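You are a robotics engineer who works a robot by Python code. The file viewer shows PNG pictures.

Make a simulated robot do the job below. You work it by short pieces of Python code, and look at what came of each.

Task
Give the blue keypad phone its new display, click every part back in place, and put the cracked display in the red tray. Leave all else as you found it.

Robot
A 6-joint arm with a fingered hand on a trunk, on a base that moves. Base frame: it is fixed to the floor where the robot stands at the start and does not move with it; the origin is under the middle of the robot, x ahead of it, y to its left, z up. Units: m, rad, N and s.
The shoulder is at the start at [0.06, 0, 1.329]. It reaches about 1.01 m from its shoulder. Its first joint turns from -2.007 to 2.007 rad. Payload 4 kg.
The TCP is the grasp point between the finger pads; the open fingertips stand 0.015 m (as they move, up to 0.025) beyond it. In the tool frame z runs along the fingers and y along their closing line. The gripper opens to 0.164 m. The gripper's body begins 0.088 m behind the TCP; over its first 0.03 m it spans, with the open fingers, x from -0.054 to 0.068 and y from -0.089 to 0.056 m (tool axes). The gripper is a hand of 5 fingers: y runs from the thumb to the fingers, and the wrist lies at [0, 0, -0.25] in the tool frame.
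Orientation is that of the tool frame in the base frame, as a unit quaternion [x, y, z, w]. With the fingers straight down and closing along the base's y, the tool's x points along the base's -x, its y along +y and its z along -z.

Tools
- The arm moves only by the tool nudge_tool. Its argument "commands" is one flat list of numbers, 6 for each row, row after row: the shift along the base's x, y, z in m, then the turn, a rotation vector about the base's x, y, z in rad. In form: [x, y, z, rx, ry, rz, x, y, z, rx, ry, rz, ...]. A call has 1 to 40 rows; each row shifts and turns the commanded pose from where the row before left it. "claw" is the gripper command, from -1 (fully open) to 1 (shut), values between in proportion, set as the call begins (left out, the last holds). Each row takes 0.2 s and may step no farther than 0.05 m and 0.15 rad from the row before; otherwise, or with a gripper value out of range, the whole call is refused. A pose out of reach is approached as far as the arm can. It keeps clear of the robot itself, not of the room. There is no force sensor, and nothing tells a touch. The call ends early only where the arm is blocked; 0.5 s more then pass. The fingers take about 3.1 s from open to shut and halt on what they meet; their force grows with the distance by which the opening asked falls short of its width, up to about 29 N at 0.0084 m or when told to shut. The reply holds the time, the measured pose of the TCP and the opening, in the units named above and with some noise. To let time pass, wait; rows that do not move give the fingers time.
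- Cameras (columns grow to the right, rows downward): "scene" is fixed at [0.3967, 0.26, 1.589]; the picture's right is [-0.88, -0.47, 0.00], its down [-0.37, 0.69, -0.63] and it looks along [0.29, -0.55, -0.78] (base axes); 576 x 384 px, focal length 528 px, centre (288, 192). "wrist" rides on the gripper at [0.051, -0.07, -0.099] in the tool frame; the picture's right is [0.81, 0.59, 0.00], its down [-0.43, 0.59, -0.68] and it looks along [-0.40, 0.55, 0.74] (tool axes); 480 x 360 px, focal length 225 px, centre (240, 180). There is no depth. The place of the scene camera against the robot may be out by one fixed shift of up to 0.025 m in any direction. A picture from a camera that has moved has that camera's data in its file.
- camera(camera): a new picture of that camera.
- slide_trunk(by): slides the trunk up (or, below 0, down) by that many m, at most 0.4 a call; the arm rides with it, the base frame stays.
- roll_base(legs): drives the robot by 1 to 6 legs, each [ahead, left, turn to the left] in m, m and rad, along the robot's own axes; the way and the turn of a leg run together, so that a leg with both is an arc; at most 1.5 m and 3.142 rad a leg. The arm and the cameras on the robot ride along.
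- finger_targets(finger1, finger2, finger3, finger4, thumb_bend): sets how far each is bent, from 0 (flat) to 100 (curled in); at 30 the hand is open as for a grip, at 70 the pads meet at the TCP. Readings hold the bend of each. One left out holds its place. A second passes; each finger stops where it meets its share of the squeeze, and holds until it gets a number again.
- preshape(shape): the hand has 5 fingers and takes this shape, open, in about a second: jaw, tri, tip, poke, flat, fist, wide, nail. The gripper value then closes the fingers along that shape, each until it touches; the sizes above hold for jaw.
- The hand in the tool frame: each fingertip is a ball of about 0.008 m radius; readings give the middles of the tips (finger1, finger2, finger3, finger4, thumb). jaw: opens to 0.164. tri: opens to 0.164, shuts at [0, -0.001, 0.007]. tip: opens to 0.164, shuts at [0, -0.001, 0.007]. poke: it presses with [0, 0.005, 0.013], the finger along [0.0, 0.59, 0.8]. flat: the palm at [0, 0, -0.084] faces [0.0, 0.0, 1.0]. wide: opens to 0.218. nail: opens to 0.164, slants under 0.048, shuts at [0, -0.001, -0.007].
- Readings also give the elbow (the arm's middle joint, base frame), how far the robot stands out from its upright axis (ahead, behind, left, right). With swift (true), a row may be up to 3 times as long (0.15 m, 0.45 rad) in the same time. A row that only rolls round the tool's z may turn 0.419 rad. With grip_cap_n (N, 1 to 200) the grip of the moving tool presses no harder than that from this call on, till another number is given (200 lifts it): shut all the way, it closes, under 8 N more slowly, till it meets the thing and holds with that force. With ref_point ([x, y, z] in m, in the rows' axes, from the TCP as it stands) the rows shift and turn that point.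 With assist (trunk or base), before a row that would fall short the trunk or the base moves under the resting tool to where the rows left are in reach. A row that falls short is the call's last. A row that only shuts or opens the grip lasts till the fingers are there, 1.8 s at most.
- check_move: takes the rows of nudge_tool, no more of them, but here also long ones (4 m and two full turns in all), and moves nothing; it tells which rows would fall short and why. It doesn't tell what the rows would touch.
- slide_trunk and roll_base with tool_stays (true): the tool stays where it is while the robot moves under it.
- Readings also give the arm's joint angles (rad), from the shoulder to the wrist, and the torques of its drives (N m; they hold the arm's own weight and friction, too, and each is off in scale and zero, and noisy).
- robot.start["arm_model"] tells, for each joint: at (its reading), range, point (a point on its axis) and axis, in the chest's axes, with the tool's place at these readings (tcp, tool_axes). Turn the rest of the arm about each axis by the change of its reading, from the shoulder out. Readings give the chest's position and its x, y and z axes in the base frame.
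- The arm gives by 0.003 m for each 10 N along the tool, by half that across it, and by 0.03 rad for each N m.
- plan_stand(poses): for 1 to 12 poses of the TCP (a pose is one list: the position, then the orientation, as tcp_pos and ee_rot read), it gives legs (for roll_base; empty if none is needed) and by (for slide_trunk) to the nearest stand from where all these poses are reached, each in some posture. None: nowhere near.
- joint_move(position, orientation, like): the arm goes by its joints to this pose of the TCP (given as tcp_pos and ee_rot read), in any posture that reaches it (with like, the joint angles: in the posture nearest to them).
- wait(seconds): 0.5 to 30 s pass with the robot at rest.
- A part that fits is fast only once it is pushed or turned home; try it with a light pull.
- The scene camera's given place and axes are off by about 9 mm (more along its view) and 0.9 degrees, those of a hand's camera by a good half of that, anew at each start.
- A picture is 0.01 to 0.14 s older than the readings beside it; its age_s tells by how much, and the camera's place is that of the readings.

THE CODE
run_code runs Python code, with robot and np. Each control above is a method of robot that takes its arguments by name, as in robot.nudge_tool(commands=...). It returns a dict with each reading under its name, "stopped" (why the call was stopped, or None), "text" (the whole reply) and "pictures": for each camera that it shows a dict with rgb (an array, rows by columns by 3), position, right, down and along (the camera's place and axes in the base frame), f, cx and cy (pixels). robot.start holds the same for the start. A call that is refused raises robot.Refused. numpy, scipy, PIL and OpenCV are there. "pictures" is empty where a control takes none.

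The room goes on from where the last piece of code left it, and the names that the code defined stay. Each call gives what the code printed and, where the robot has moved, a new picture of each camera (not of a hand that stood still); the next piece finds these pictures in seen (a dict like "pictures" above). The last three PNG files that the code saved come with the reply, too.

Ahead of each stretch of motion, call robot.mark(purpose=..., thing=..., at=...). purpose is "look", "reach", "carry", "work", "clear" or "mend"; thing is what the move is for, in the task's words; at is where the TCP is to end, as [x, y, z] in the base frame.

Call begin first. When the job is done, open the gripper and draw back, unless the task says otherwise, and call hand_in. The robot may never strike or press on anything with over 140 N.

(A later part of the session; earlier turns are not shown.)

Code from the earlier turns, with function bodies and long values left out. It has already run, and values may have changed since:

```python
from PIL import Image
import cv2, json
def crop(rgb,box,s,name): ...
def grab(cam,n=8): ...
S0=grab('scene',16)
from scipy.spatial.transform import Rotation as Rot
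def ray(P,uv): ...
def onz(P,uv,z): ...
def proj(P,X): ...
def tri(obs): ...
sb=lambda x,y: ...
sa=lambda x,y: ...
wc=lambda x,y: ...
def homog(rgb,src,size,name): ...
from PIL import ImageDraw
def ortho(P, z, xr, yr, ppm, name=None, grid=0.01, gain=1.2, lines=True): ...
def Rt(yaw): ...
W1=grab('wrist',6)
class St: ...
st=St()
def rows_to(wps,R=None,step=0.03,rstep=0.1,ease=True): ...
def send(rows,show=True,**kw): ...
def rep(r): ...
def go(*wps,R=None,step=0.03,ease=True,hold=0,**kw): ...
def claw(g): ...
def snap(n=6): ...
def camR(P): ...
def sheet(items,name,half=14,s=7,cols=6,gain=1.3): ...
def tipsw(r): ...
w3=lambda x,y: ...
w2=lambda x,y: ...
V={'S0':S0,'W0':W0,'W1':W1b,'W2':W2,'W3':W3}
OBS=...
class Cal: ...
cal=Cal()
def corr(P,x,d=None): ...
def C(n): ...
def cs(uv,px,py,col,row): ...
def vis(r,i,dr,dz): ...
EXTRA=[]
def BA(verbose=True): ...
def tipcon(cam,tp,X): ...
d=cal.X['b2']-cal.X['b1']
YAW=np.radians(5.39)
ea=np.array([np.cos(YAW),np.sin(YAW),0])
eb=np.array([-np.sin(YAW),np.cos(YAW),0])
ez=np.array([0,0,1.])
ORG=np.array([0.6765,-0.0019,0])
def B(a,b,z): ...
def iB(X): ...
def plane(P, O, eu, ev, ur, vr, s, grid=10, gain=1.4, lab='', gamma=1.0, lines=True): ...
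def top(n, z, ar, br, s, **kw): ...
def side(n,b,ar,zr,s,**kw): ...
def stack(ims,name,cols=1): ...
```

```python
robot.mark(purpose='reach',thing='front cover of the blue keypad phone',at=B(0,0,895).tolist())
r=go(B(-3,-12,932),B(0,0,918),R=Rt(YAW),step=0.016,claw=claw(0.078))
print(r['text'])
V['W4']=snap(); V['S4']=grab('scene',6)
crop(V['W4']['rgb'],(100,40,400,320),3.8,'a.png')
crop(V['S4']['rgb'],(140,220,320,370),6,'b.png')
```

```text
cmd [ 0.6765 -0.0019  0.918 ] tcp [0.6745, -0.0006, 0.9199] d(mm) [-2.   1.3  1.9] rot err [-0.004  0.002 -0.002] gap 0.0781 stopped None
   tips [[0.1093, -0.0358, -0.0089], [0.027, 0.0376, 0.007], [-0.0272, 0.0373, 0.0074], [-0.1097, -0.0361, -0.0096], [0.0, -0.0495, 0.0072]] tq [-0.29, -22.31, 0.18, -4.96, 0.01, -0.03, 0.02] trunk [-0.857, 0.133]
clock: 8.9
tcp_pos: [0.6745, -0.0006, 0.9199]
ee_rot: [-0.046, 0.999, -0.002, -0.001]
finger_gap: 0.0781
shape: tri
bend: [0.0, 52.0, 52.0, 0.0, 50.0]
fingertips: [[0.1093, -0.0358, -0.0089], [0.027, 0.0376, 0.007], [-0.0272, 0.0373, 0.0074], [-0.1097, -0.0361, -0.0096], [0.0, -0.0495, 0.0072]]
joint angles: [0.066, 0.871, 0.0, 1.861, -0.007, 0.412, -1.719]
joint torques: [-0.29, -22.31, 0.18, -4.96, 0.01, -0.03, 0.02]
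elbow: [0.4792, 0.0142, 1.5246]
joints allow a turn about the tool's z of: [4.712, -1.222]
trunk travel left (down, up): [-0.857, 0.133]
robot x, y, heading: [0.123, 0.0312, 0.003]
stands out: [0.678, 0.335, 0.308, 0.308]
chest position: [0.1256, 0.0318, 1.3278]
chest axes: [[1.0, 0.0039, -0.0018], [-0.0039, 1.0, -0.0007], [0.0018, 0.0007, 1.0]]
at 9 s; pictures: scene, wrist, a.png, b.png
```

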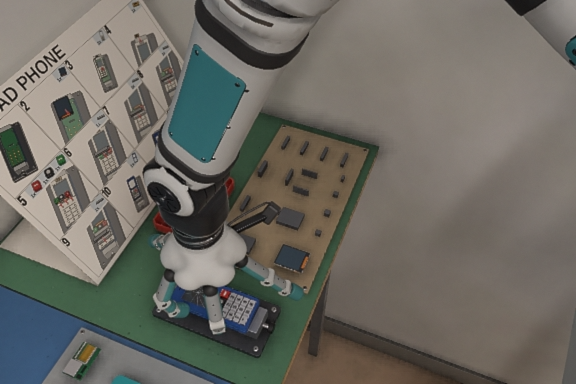

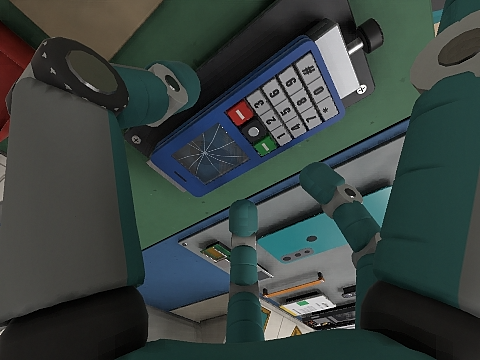

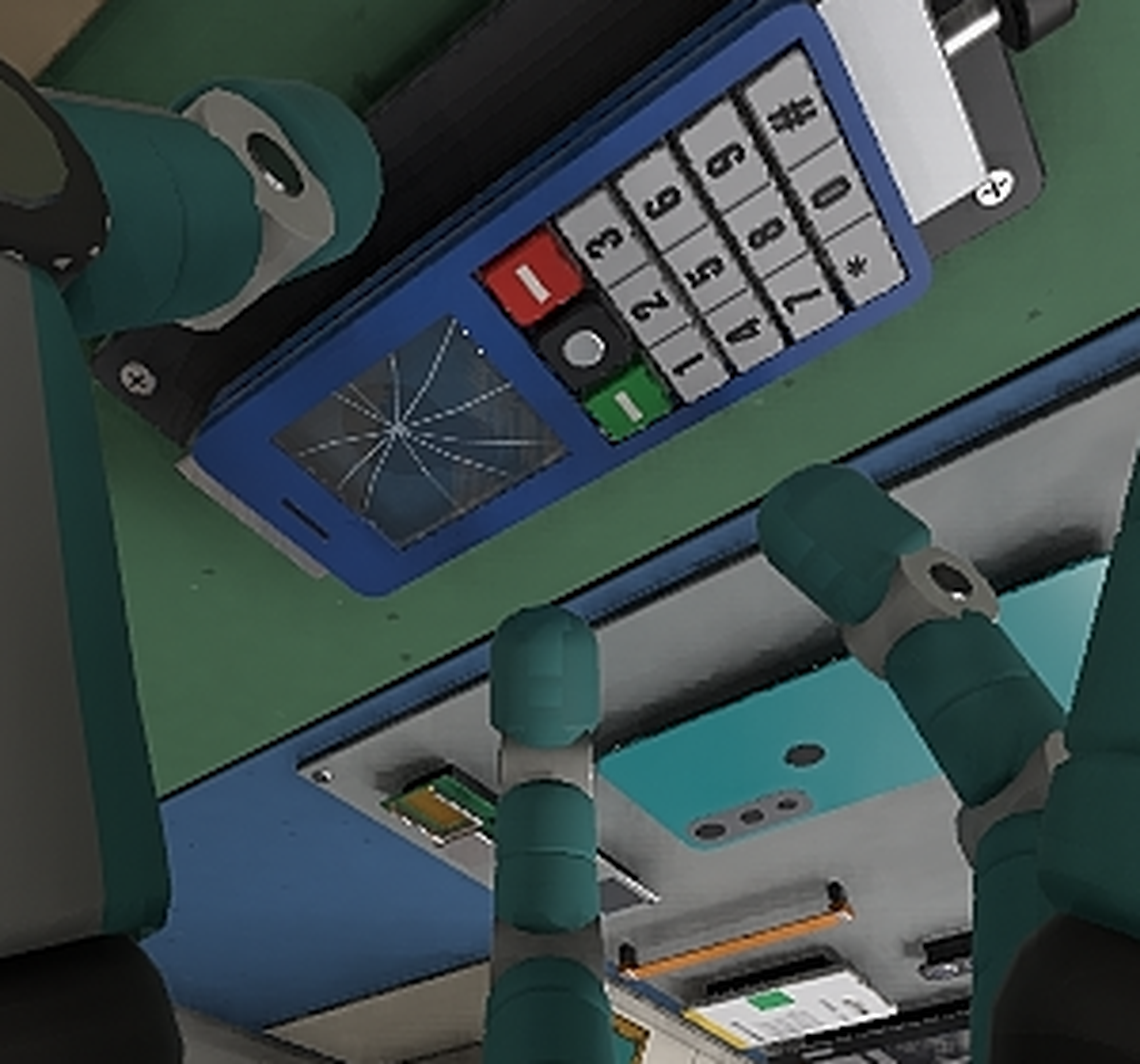

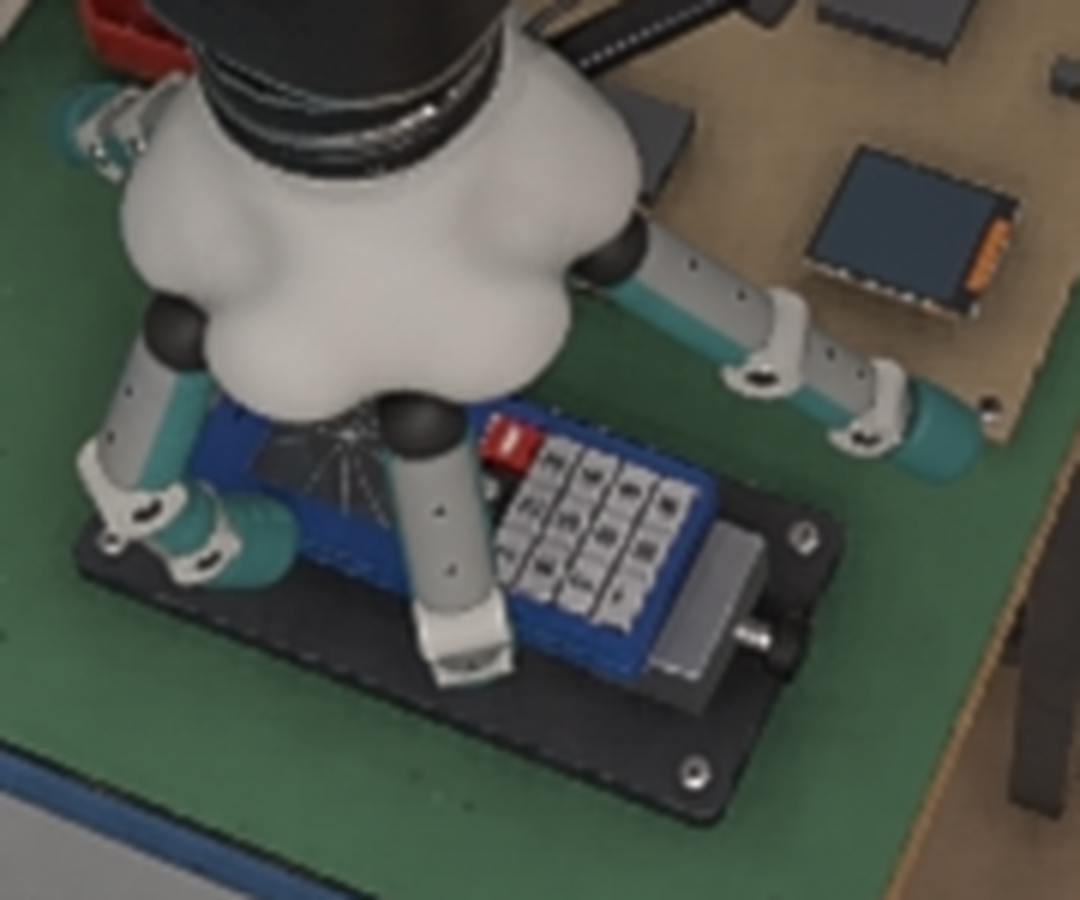

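```python
w4=lambda x,y:np.array([100+x/3.8,40+y/3.8])
for n,xy in dict(hNL=(994,187),hFR=(137,378),red=(533,286),blk=(585,348),grn=(626,405),crack=(397,430),ncirc=(804,755),nfar=(321,776)).items(): OBS[n]['W4']=w4(*xy)
so=BA()
def ballimg(n,i,half=32,s=6,rad=0.008):
    P=C(n); t=tipsw(V[n]['r'])[i]; uv=proj(P,t)
    M=np.float32([[1/s,0,uv[0]-half-0.5+0.5/s],[0,1/s,uv[1]-half-0.5+0.5/s]]); w=2*half*s
    im=cv2.warpAffine(np.asarray(P['rgb'],np.float32),M,(w,w),flags=cv2.INTER_CUBIC|cv2.WARP_INVERSE_MAP)
    im=Image.fromarray(np.clip(im*1.8,0,255).astype('uint8')); d=ImageDraw.Draw(im)
    dv=t-P['position']; dv/=np.linalg.norm(dv); e1=np.cross(dv,[0,0,1]); e1/=np.linalg.norm(e1); e2=np.cross(dv,e1)
    th=np.linspace(0,2*np.pi,40); c=(proj(P,t+rad*(np.cos(th)[:,None]*e1+np.sin(th)[:,None]*e2))-uv+half)*s
    d.line([tuple(x) for x in c],fill=(255,0,255)); return im
stack([ballimg('W3',1),ballimg('W3',2),ballimg('W4',4),ballimg('W4',1),ballimg('W4',2)],'a.png',cols=3)
stack([top('W4',892.5,(-80,80),(-32,32),7),side('W4',-25.5,(-75,75),(862,900),8,grid=5,gamma=0.6,lines=False)],'b.png')
```

```text
w [-0.0025  0.0041  0.0063  0.0059  0.0025  0.0008] +- [0.0007 0.001  0.0011 0.0023 0.0028 0.004 ] 
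s [-0.0219  0.0047  0.0056  0.0083  0.0065  0.0039] +- [0.0041 0.0046 0.0018 0.006  0.0052 0.0018] 
tp [ 0.0016 -0.0021] [0.0004 0.001 ] cost 28.224269667434207 204
hNR [ 0.6007 -0.042   0.86  ] {'W3': [0.0, 0.1], 'W2': [-0.2, -0.0], 'S0': [0.3, 0.0], 'W0': [0.0, 0.0]}
hNL [0.5944 0.0235 0.8606] {'W3': [0.1, -0.0], 'W2': [0.0, 0.0], 'S0': [0.2, -0.0], 'W4': [-0.1, 0.1]}
hFR [ 0.7583 -0.0276  0.8612] {'W3': [-0.2, -0.2], 'W2': [-0.1, 0.1], 'S0': [0.4, 0.2], 'W4': [0.1, 0.2]}
b1 [ 0.5772 -0.0987  0.8557] {'W3': [0.2, -0.0], 'W2': [-0.4, 0.3], 'S0': [0.1, -0.0], 'W0': [-0.1, -0.4]}
b2 [ 0.7437 -0.0831  0.8558] {'W3': [-0.2, 0.1], 'W2': [-0.1, 0.0], 'S0': [0.4, 0.3], 'W0': [0.3, -0.2]}
red [ 0.6677 -0.0168  0.8937] {'W3': [-0.1, 0.3], 'W2': [0.0, 0.0], 'S0': [-0.2, 0.2], 'W0': [-0.0, 0.2], 'W4': [0.1, -0.4]}
blk [ 0.6662 -0.003   0.8938] {'W3': [0.0, 0.0], 'W2': [0.4, -0.1], 'S0': [0.1, 0.0], 'W4': [-0.2, 0.1]}
grn [0.6651 0.0105 0.8935] {'W3': [-0.2, 0.1], 'W2': [-0.2, -0.1], 'S0': [-0.1, -0.1], 'W0': [0.1, 0.0], 'W4': [0.3, -0.0]}
crack [ 0.7054 -0.0026  0.8877] {'W3': [0.1, -0.1], 'W2': [0.1, 0.1], 'S0': [0.0, 0.1], 'W4': [-0.2, 0.0]}
ncirc [0.6808 0.1705 0.8675] {'W3': [0.0, -0.1], 'W2': [-0.1, 0.1], 'W4': [0.1, 0.0]}
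nfar [0.8323 0.1187 0.8537] {'W3': [-0.1, -0.4], 'W2': [0.6, 0.5], 'S0': [-0.3, -0.5], 'W4': [0.2, -0.1]}
nnear [0.5585 0.0928 0.8544] {'W3': [-0.1, -0.1], 'W0': [0.2, 0.2]}
pFL [ 0.7183 -0.1076  0.8638] {'W3': [0.1, 0.1], 'W2': [-0.2, 0.0], 'S0': [0.1, -0.4], 'W0': [0.4, -0.5]}
ped3 [ 0.6034 -0.1997  0.8613] {'W2': [0.1, -0.1], 'S0': [-0.3, 0.1], 'W0': [-0.2, 0.1]}
ped2 [ 0.6075 -0.2448  0.8607] {'W2': [0.1, -0.1], 'S0': [-0.3, 0.2], 'W0': [-0.3, 0.2]}
sqFL [ 0.6755 -0.1874  0.8633] {'W2': [0.0, 0.1], 'S0': [-0.0, -0.3], 'W0': [0.2, -0.3]}
dFL [ 0.6374 -0.1105  0.8676] {'W2': [0.1, -0.0], 'S0': [-0.0, 0.1], 'W0': [-0.4, 0.1]}
{'W0': [-0.1, -0.1, -0.2, -0.2, 0.6, 0.3], 'W1': [0.0, 0.0, 0.0, -0.0, -0.0, 0.0], 'W2': [-0.1, 0.2, 0.7, 0.9, -0.4, -0.1], 'W3': [0.5, 0.0, 0.1, -0.5, -0.0, -0.6], 'W4': [-0.1, -0.0, -0.3, -0.0, 0.1, 0.3]}
at 9 s; pictures: a.png, b.png
```

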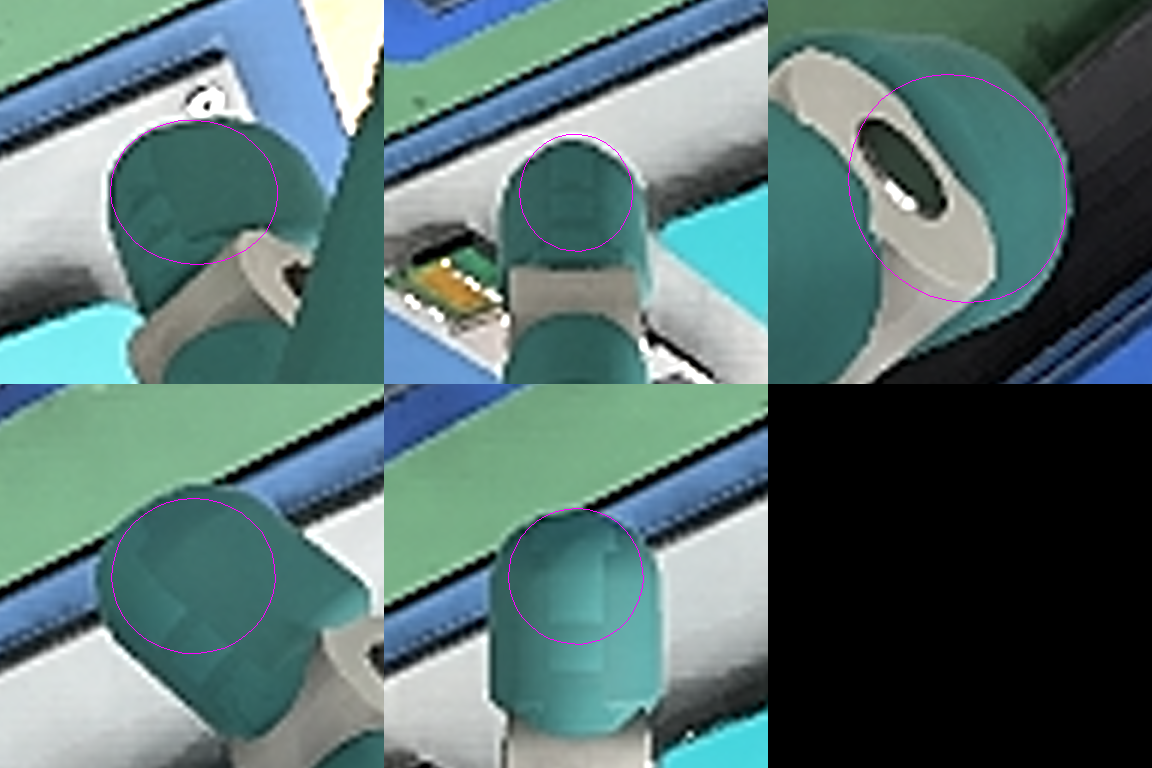

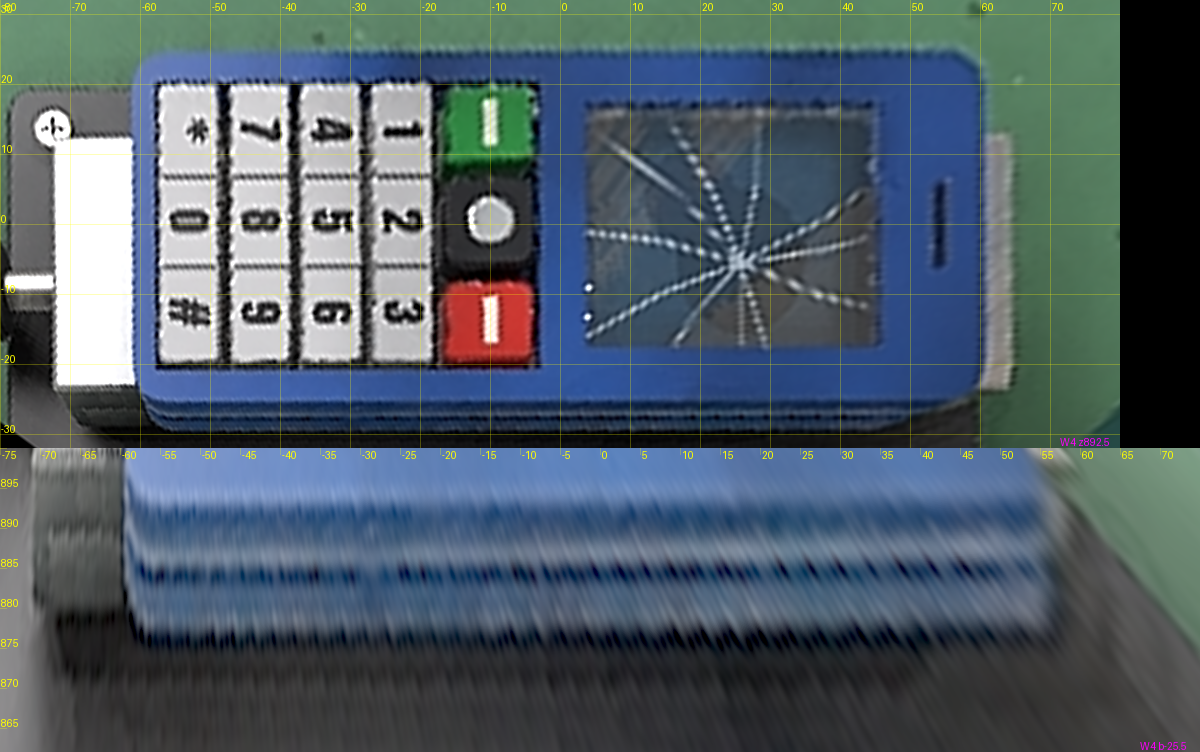

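```python
RB=Rot.from_rotvec([0.004,-0.002,0.001])
RC=RB*Rt(YAW)
bias=np.array([-0.0018,0.0012,0.0013])
r=go(B(0,4.9,895.3)-bias,R=RC,step=0.008,claw=claw(0.070))
print('bench',iB(r['tcp_pos']),'tips',iB(tipsw(r)),(Rot.from_quat(r['ee_rot'])*Rt(YAW).inv()).as_rotvec())
V['W5']=snap()
crop(V['W5']['rgb'],(100,40,400,320),3.8,'a.png')
```

```text
cmd [0.6778 0.0018 0.894 ] tcp [0.676, 0.0025, 0.8949] d(mm) [-1.8  0.7  0.9] rot err [-0.002  0.    -0.003] gap 0.0703 stopped None
   tips [[0.11, -0.0349, -0.0075], [0.0242, 0.0354, 0.0059], [-0.0252, 0.0352, 0.0064], [-0.1099, -0.0346, -0.0077], [0.0, -0.0421, 0.0075]] tq [-0.45, -23.13, 0.33, -4.47, -0.04, -0.09, 0.08] trunk [-0.857, 0.133]
bench [ -0.0845   4.4275 894.9   ] tips [[-110.171   -30.2613  902.1036]
 [ -24.1997   39.8882  889.0169]
 [  25.2008   39.5879  888.6198]
 [ 109.7282  -30.4121  902.7637]
 [  -0.1548  -37.6581  887.3198]] [ 0.0021 -0.0019 -0.002 ]
at 10 s; pictures: scene, wrist, a.png
```

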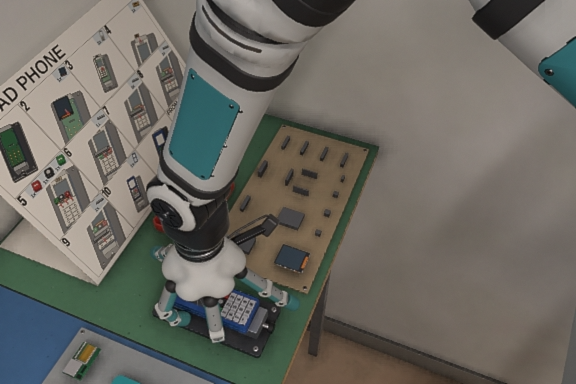

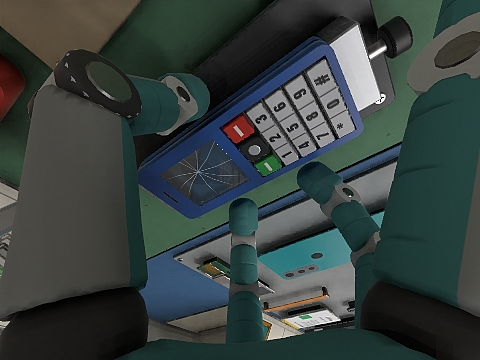

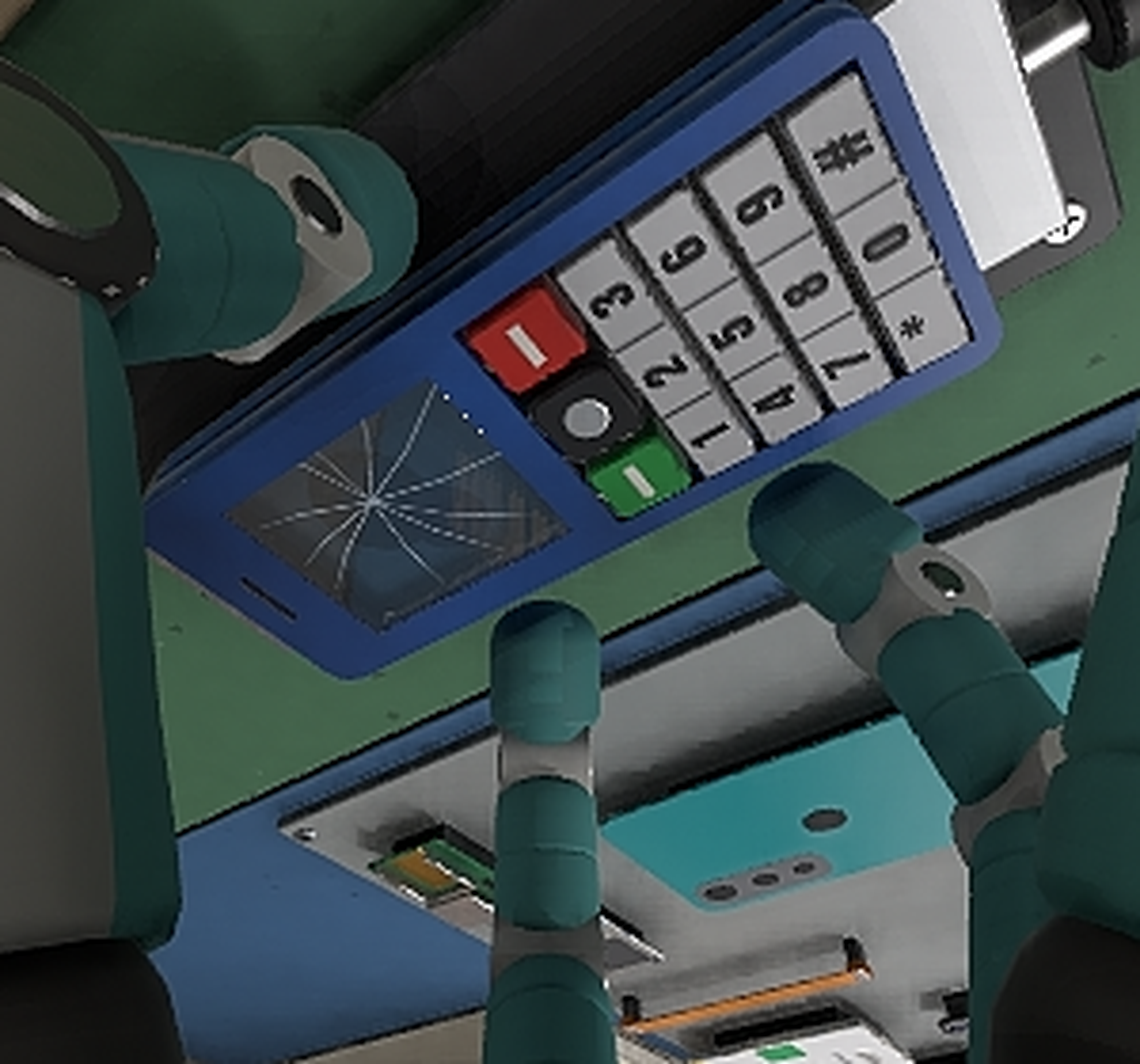

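```python
def rb(r): 
    print('   bench tcp',np.round(iB(r['tcp_pos']),1),'rot',np.round((Rot.from_quat(r['ee_rot'])*Rt(YAW).inv()).as_rotvec(),4),'tips',np.round(iB(tipsw(r))[[1,2,4]],1).tolist())
r=send(np.zeros((1,6)),claw=1,grip_cap_n=20); rb(r); print(r['text'])
V['W6']=snap()
crop(V['W6']['rgb'],(100,40,400,320),3.8,'a.png')
```

```text
cmd [0.6778 0.0018 0.894 ] tcp [0.6756, 0.0024, 0.8947] d(mm) [-2.2  0.6  0.7] rot err [-0.006 -0.002  0.001] gap 0.0522 stopped None
   tips [[0.0991, -0.0322, 0.0004], [0.0159, 0.0253, 0.0055], [-0.0165, 0.0245, 0.0057], [-0.099, -0.0318, -0.0004], [0.0, -0.035, 0.0062]] tq [2.29, -24.13, 0.18, -4.85, -0.23, 0.06, 0.05] trunk [-0.857, 0.133]
   bench tcp [ -0.5   4.4 894.7] rot [-0.0018 -0.0041  0.0019] tips [[-16.4, 29.6, 889.1], [16.0, 28.9, 889.0], [-0.4, -30.6, 888.6]]
clock: 12.6
tcp_pos: [0.6756, 0.0024, 0.8947]
ee_rot: [-0.048, 0.999, -0.001, 0.002]
finger_gap: 0.0522
shape: tri
bend: [18.0, 60.0, 60.0, 18.0, 56.0]
fingertips: [[0.0991, -0.0322, 0.0004], [0.0159, 0.0253, 0.0055], [-0.0165, 0.0245, 0.0057], [-0.099, -0.0318, -0.0004], [0.0, -0.035, 0.0062]]
joint angles: [0.063, 0.932, 0.0, 1.836, 0.003, 0.37, -1.726]
joint torques: [2.29, -24.13, 0.18, -4.85, -0.23, 0.06, 0.05]
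elbow: [0.4879, 0.0142, 1.5081]
joints allow a turn about the tool's z of: [4.712, -1.222]
trunk travel left (down, up): [-0.857, 0.133]
robot x, y, heading: [0.123, 0.0313, 0.003]
stands out: [0.667, 0.335, 0.308, 0.308]
chest position: [0.1253, 0.031, 1.3297]
chest axes: [[1.0, 0.0039, -0.0021], [-0.0039, 1.0, -0.001], [0.0021, 0.001, 1.0]]
at 13 s; pictures: scene, wrist, a.png
```

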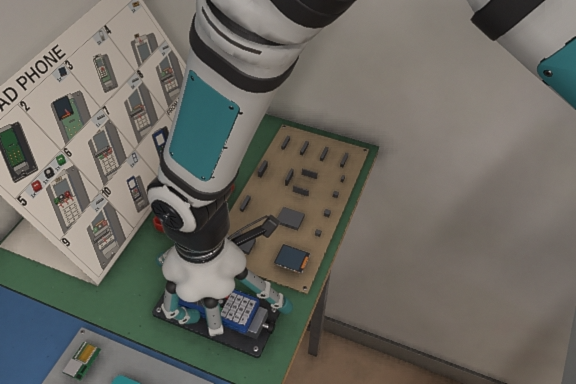

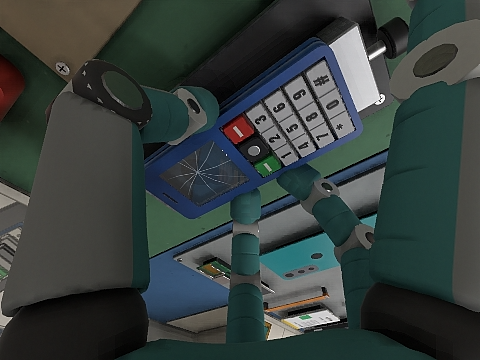

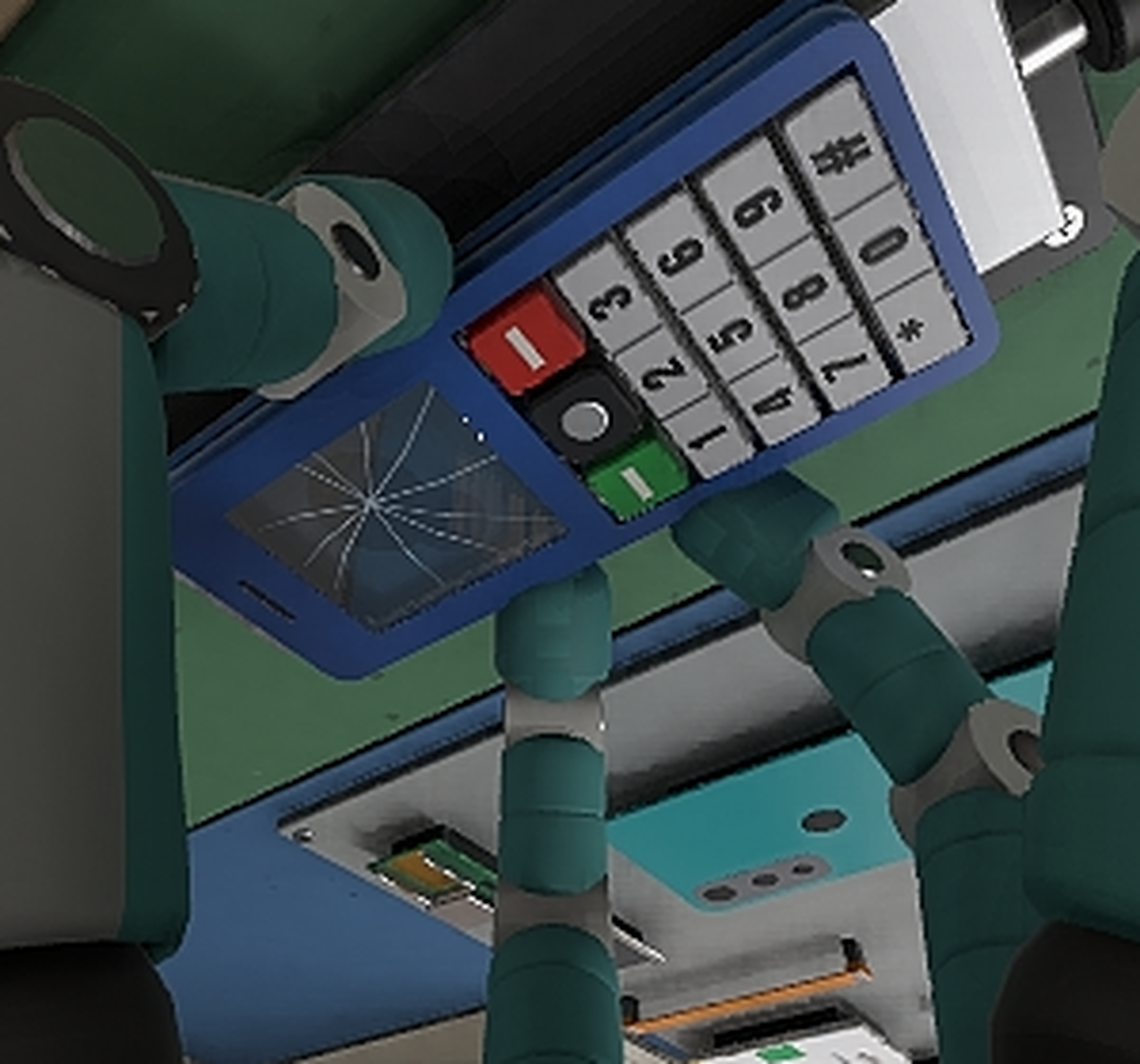

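```python
robot.mark(purpose='work',thing='front cover: pull it off',at=B(0,4.9,910).tolist())
G_cover=(st.p.copy(),st.R)
r=go(st.p+[0,0,0.012],step=0.002,ease=False); rb(r)
V['W7']=snap(); V['S7']=grab('scene',4)
crop(V['W7']['rgb'],(100,20,400,300),3.8,'a.png')
crop(V['S7']['rgb'],(140,220,320,370),6,'b.png')
stack([ballimg('W6',4),ballimg('W6',1),ballimg('W6',2),ballimg('W7',4),ballimg('W7',1),ballimg('W7',2)],'c.png',cols=3)
```

```text
cmd [0.6778 0.0018 0.906 ] tcp [0.6763, 0.0017, 0.9067] d(mm) [-1.5 -0.1  0.7] rot err [-0.004  0.    -0.003] gap 0.0523 stopped None
   tips [[0.0895, -0.0292, 0.0051], [0.0162, 0.023, 0.0057], [-0.016, 0.0236, 0.0061], [-0.0891, -0.0291, 0.0051], [0.0008, -0.0364, 0.0066]] tq [-0.28, -22.68, 0.42, -5.37, -0.13, -0.12, 0.2] trunk [-0.857, 0.133]
   bench tcp [  0.1   3.6 906.7] rot [ 0.0001 -0.002  -0.002 ] tips [[-16.0, 26.6, 901.0], [16.2, 27.2, 900.6], [-0.7, -32.8, 900.1]]
at 15 s; pictures: scene, wrist, a.png, b.png, c.png
```

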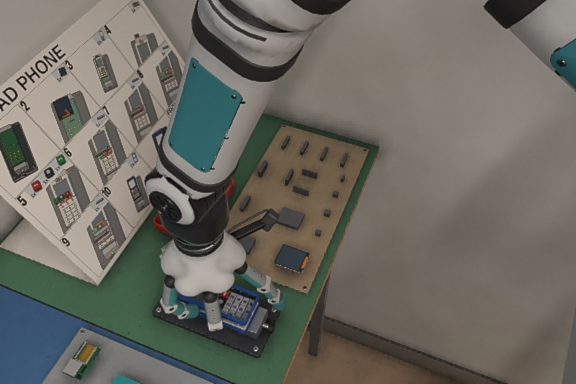

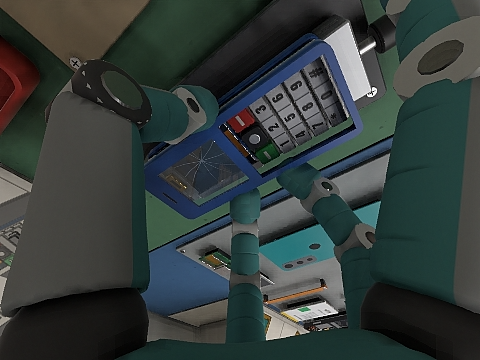

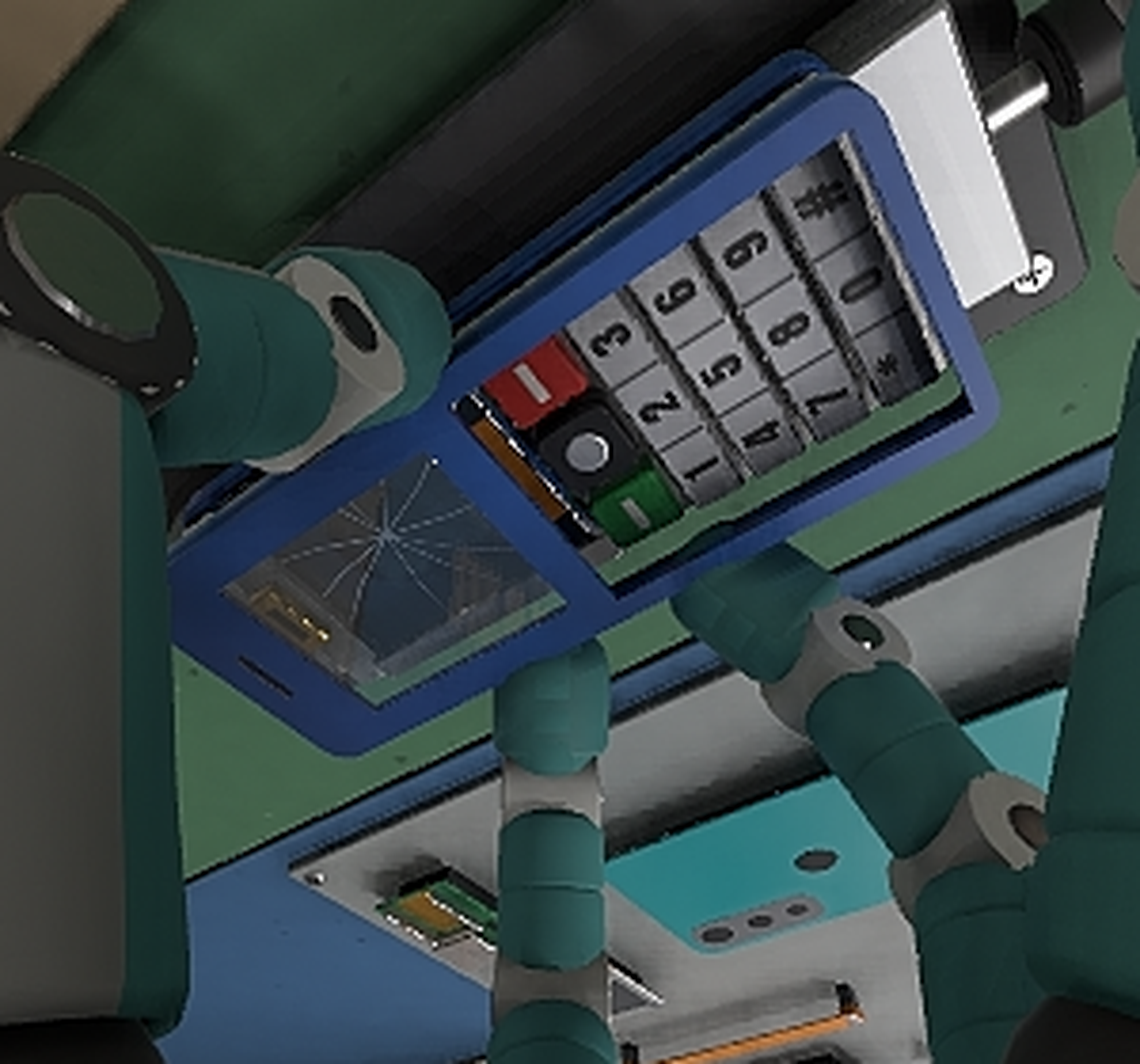

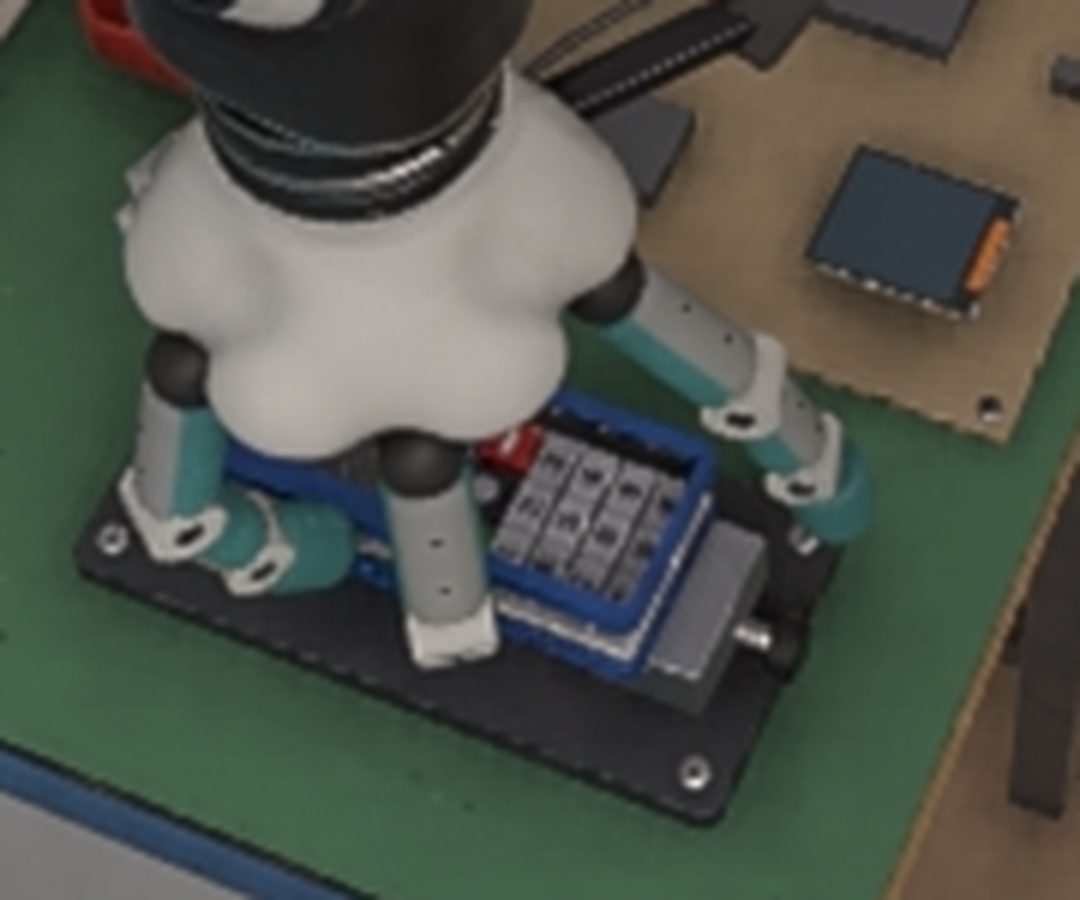

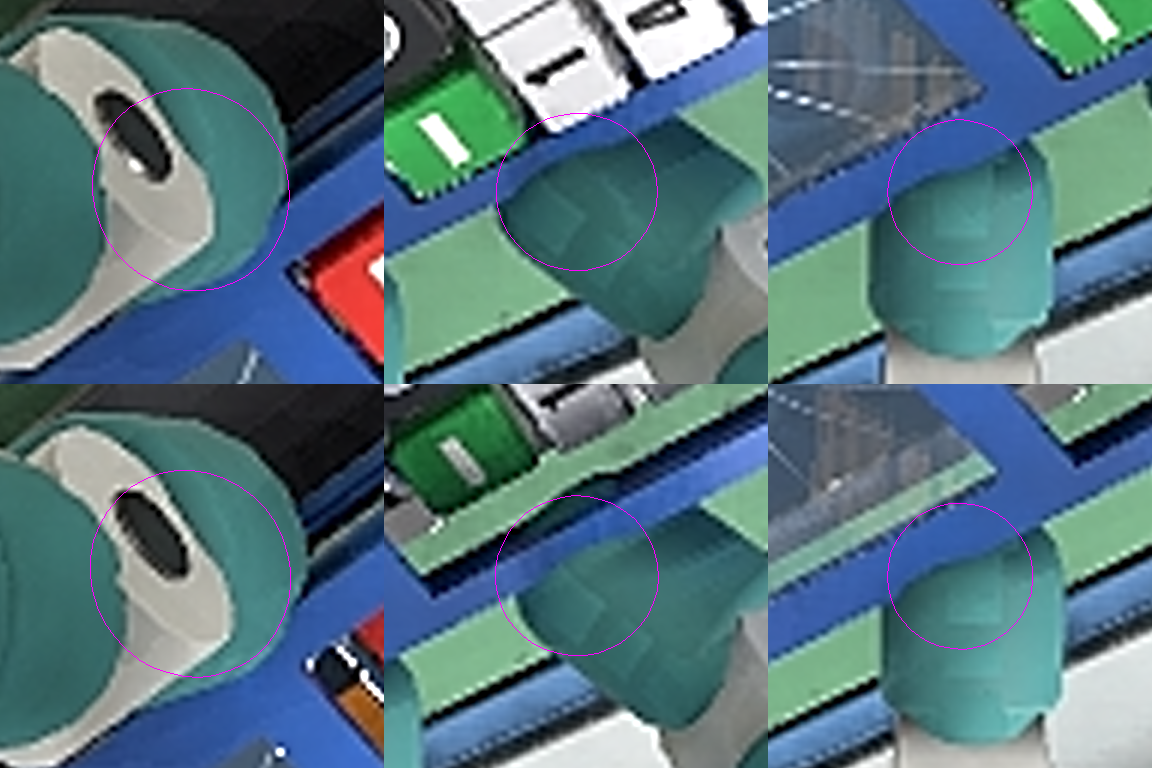

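```python
print(r['text'])
V['W1a']=W1
stack([top('S0',866,(-115,70),(-400,-160),4,gain=1.3),top('W1',866,(-115,70),(-400,-160),4,gain=1.6)],'a.png',cols=2)
stack([top('W2',863.5,(-115,70),(-290,-80),5,gain=1.6)],'b.png')
crop(S0['rgb'],(250,135,355,215),10,'c.png')
```

```text
clock: 14.8
tcp_pos: [0.6763, 0.0017, 0.9067]
ee_rot: [-0.046, 0.999, 0.0, 0.001]
finger_gap: 0.0523
shape: tri
bend: [27.0, 60.0, 60.0, 27.0, 56.0]
fingertips: [[0.0895, -0.0292, 0.0051], [0.0162, 0.023, 0.0057], [-0.016, 0.0236, 0.0061], [-0.0891, -0.0291, 0.0051], [0.0008, -0.0364, 0.0066]]
joint angles: [0.063, 0.902, 0.0, 1.847, 0.003, 0.387, -1.726]
joint torques: [-0.28, -22.68, 0.42, -5.37, -0.13, -0.12, 0.2]
elbow: [0.4835, 0.0131, 1.5177]
joints allow a turn about the tool's z of: [4.712, -1.222]
trunk travel left (down, up): [-0.857, 0.133]
robot x, y, heading: [0.123, 0.0313, 0.003]
stands out: [0.656, 0.335, 0.308, 0.308]
chest position: [0.125, 0.0307, 1.3298]
chest axes: [[1.0, 0.0039, -0.0019], [-0.0039, 1.0, -0.0007], [0.0019, 0.0007, 1.0]]
at 15 s; pictures: a.png, b.png, c.png
```

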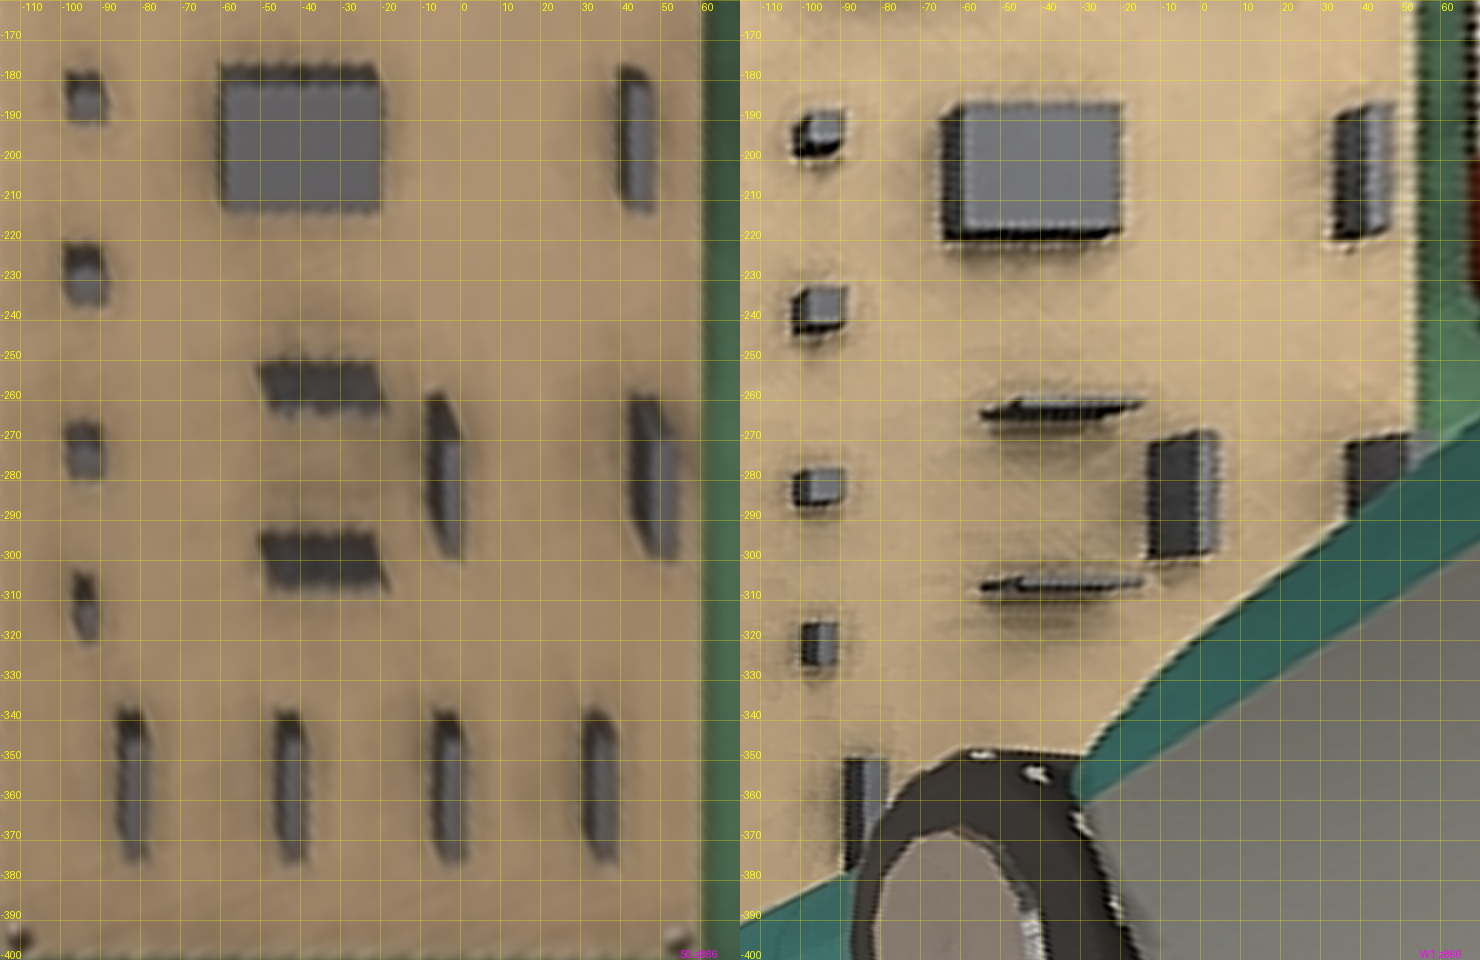

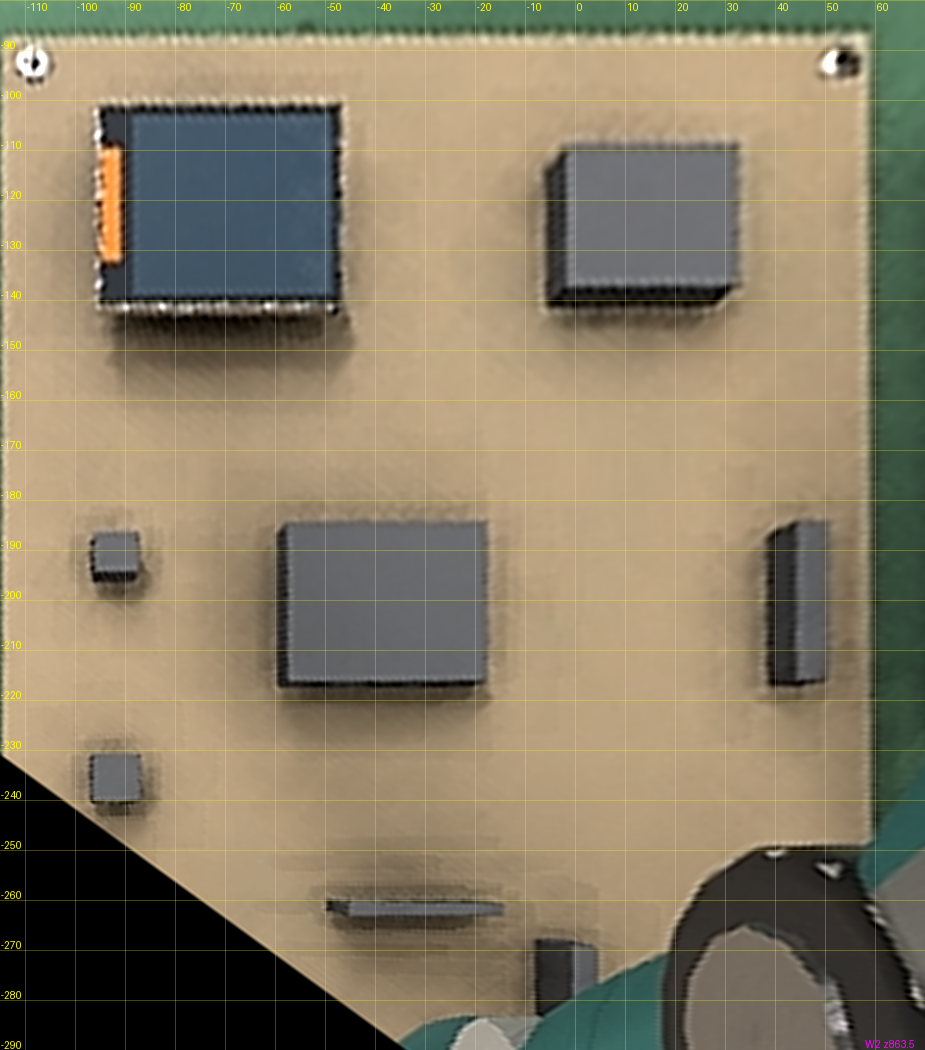

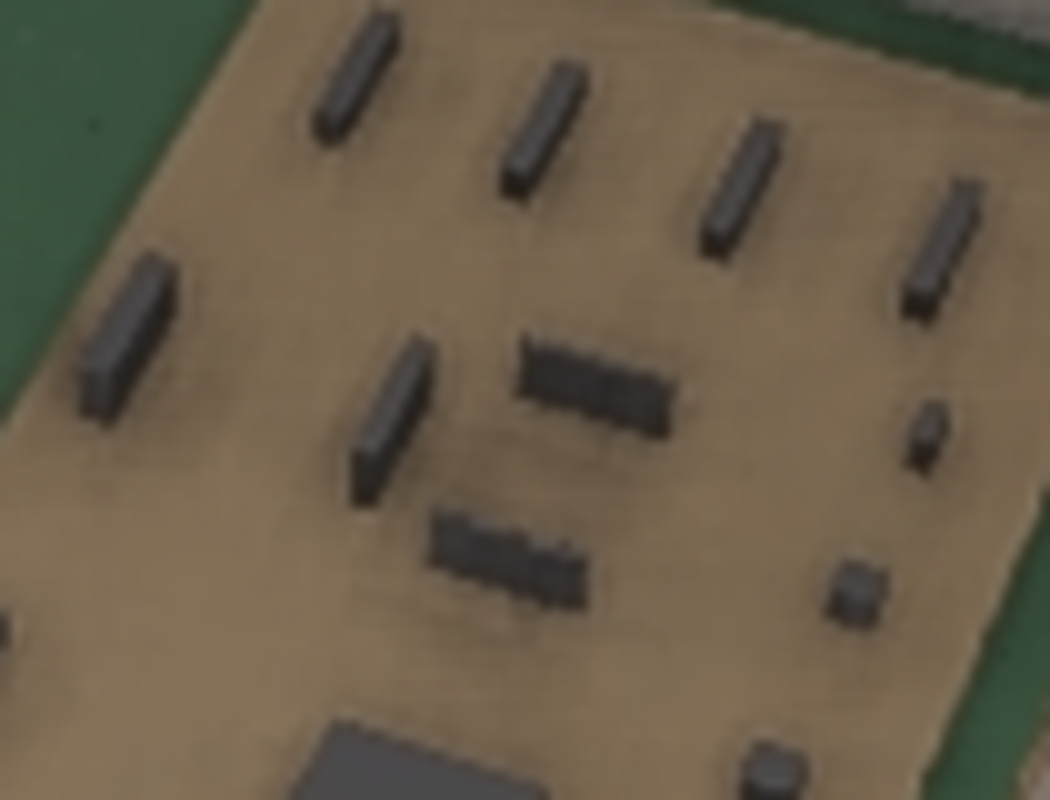

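```python
del V['W1a']
def addo(name,v,a,b,z): OBS.setdefault(name,{})[v]=proj(C(v),B(a,b,z))
pts={'sqFL':(None,(1123,103),None),'sqFR':((385,213),(1122,229),(487,680)),'sqNL':((225,85),(964,103),(287,521)),'sqNR':((226,213),(963,229),(287,680)),
'ped3':(None,(825,126),None),'ped2':(None,(828,305),None),'ped1':((88,465),(827,485),None),'pear':((87,620),(828,644),None),
'fbar':((643,150),(1380,168),(812,601)),'xbar':((455,497),(1209,494),None),'lbar':((326,409),(1079,404),(425,908)),'rbar':((328,585),(1079,582),None)}
for n,(s_,w1_,w2_) in pts.items():
    if s_: addo(n,'S0',-115+s_[0]/4,-160-s_[1]/4,866)
    if w1_: addo(n,'W1',-115+(w1_[0]-740)/4,-160-w1_[1]/4,866)
    if w2_: addo(n,'W2',-115+w2_[0]/5,-80-w2_[1]/5,863.5)
sheet([(V['W1'],proj(C('W1'),cal.X[n]),n) for n in ('b1','b2','hNR','hFR','pFL','dFL','ncirc','nnear')],'a.png',half=10,s=12,cols=4)
```

```text
at 15 s; pictures: a.png
```

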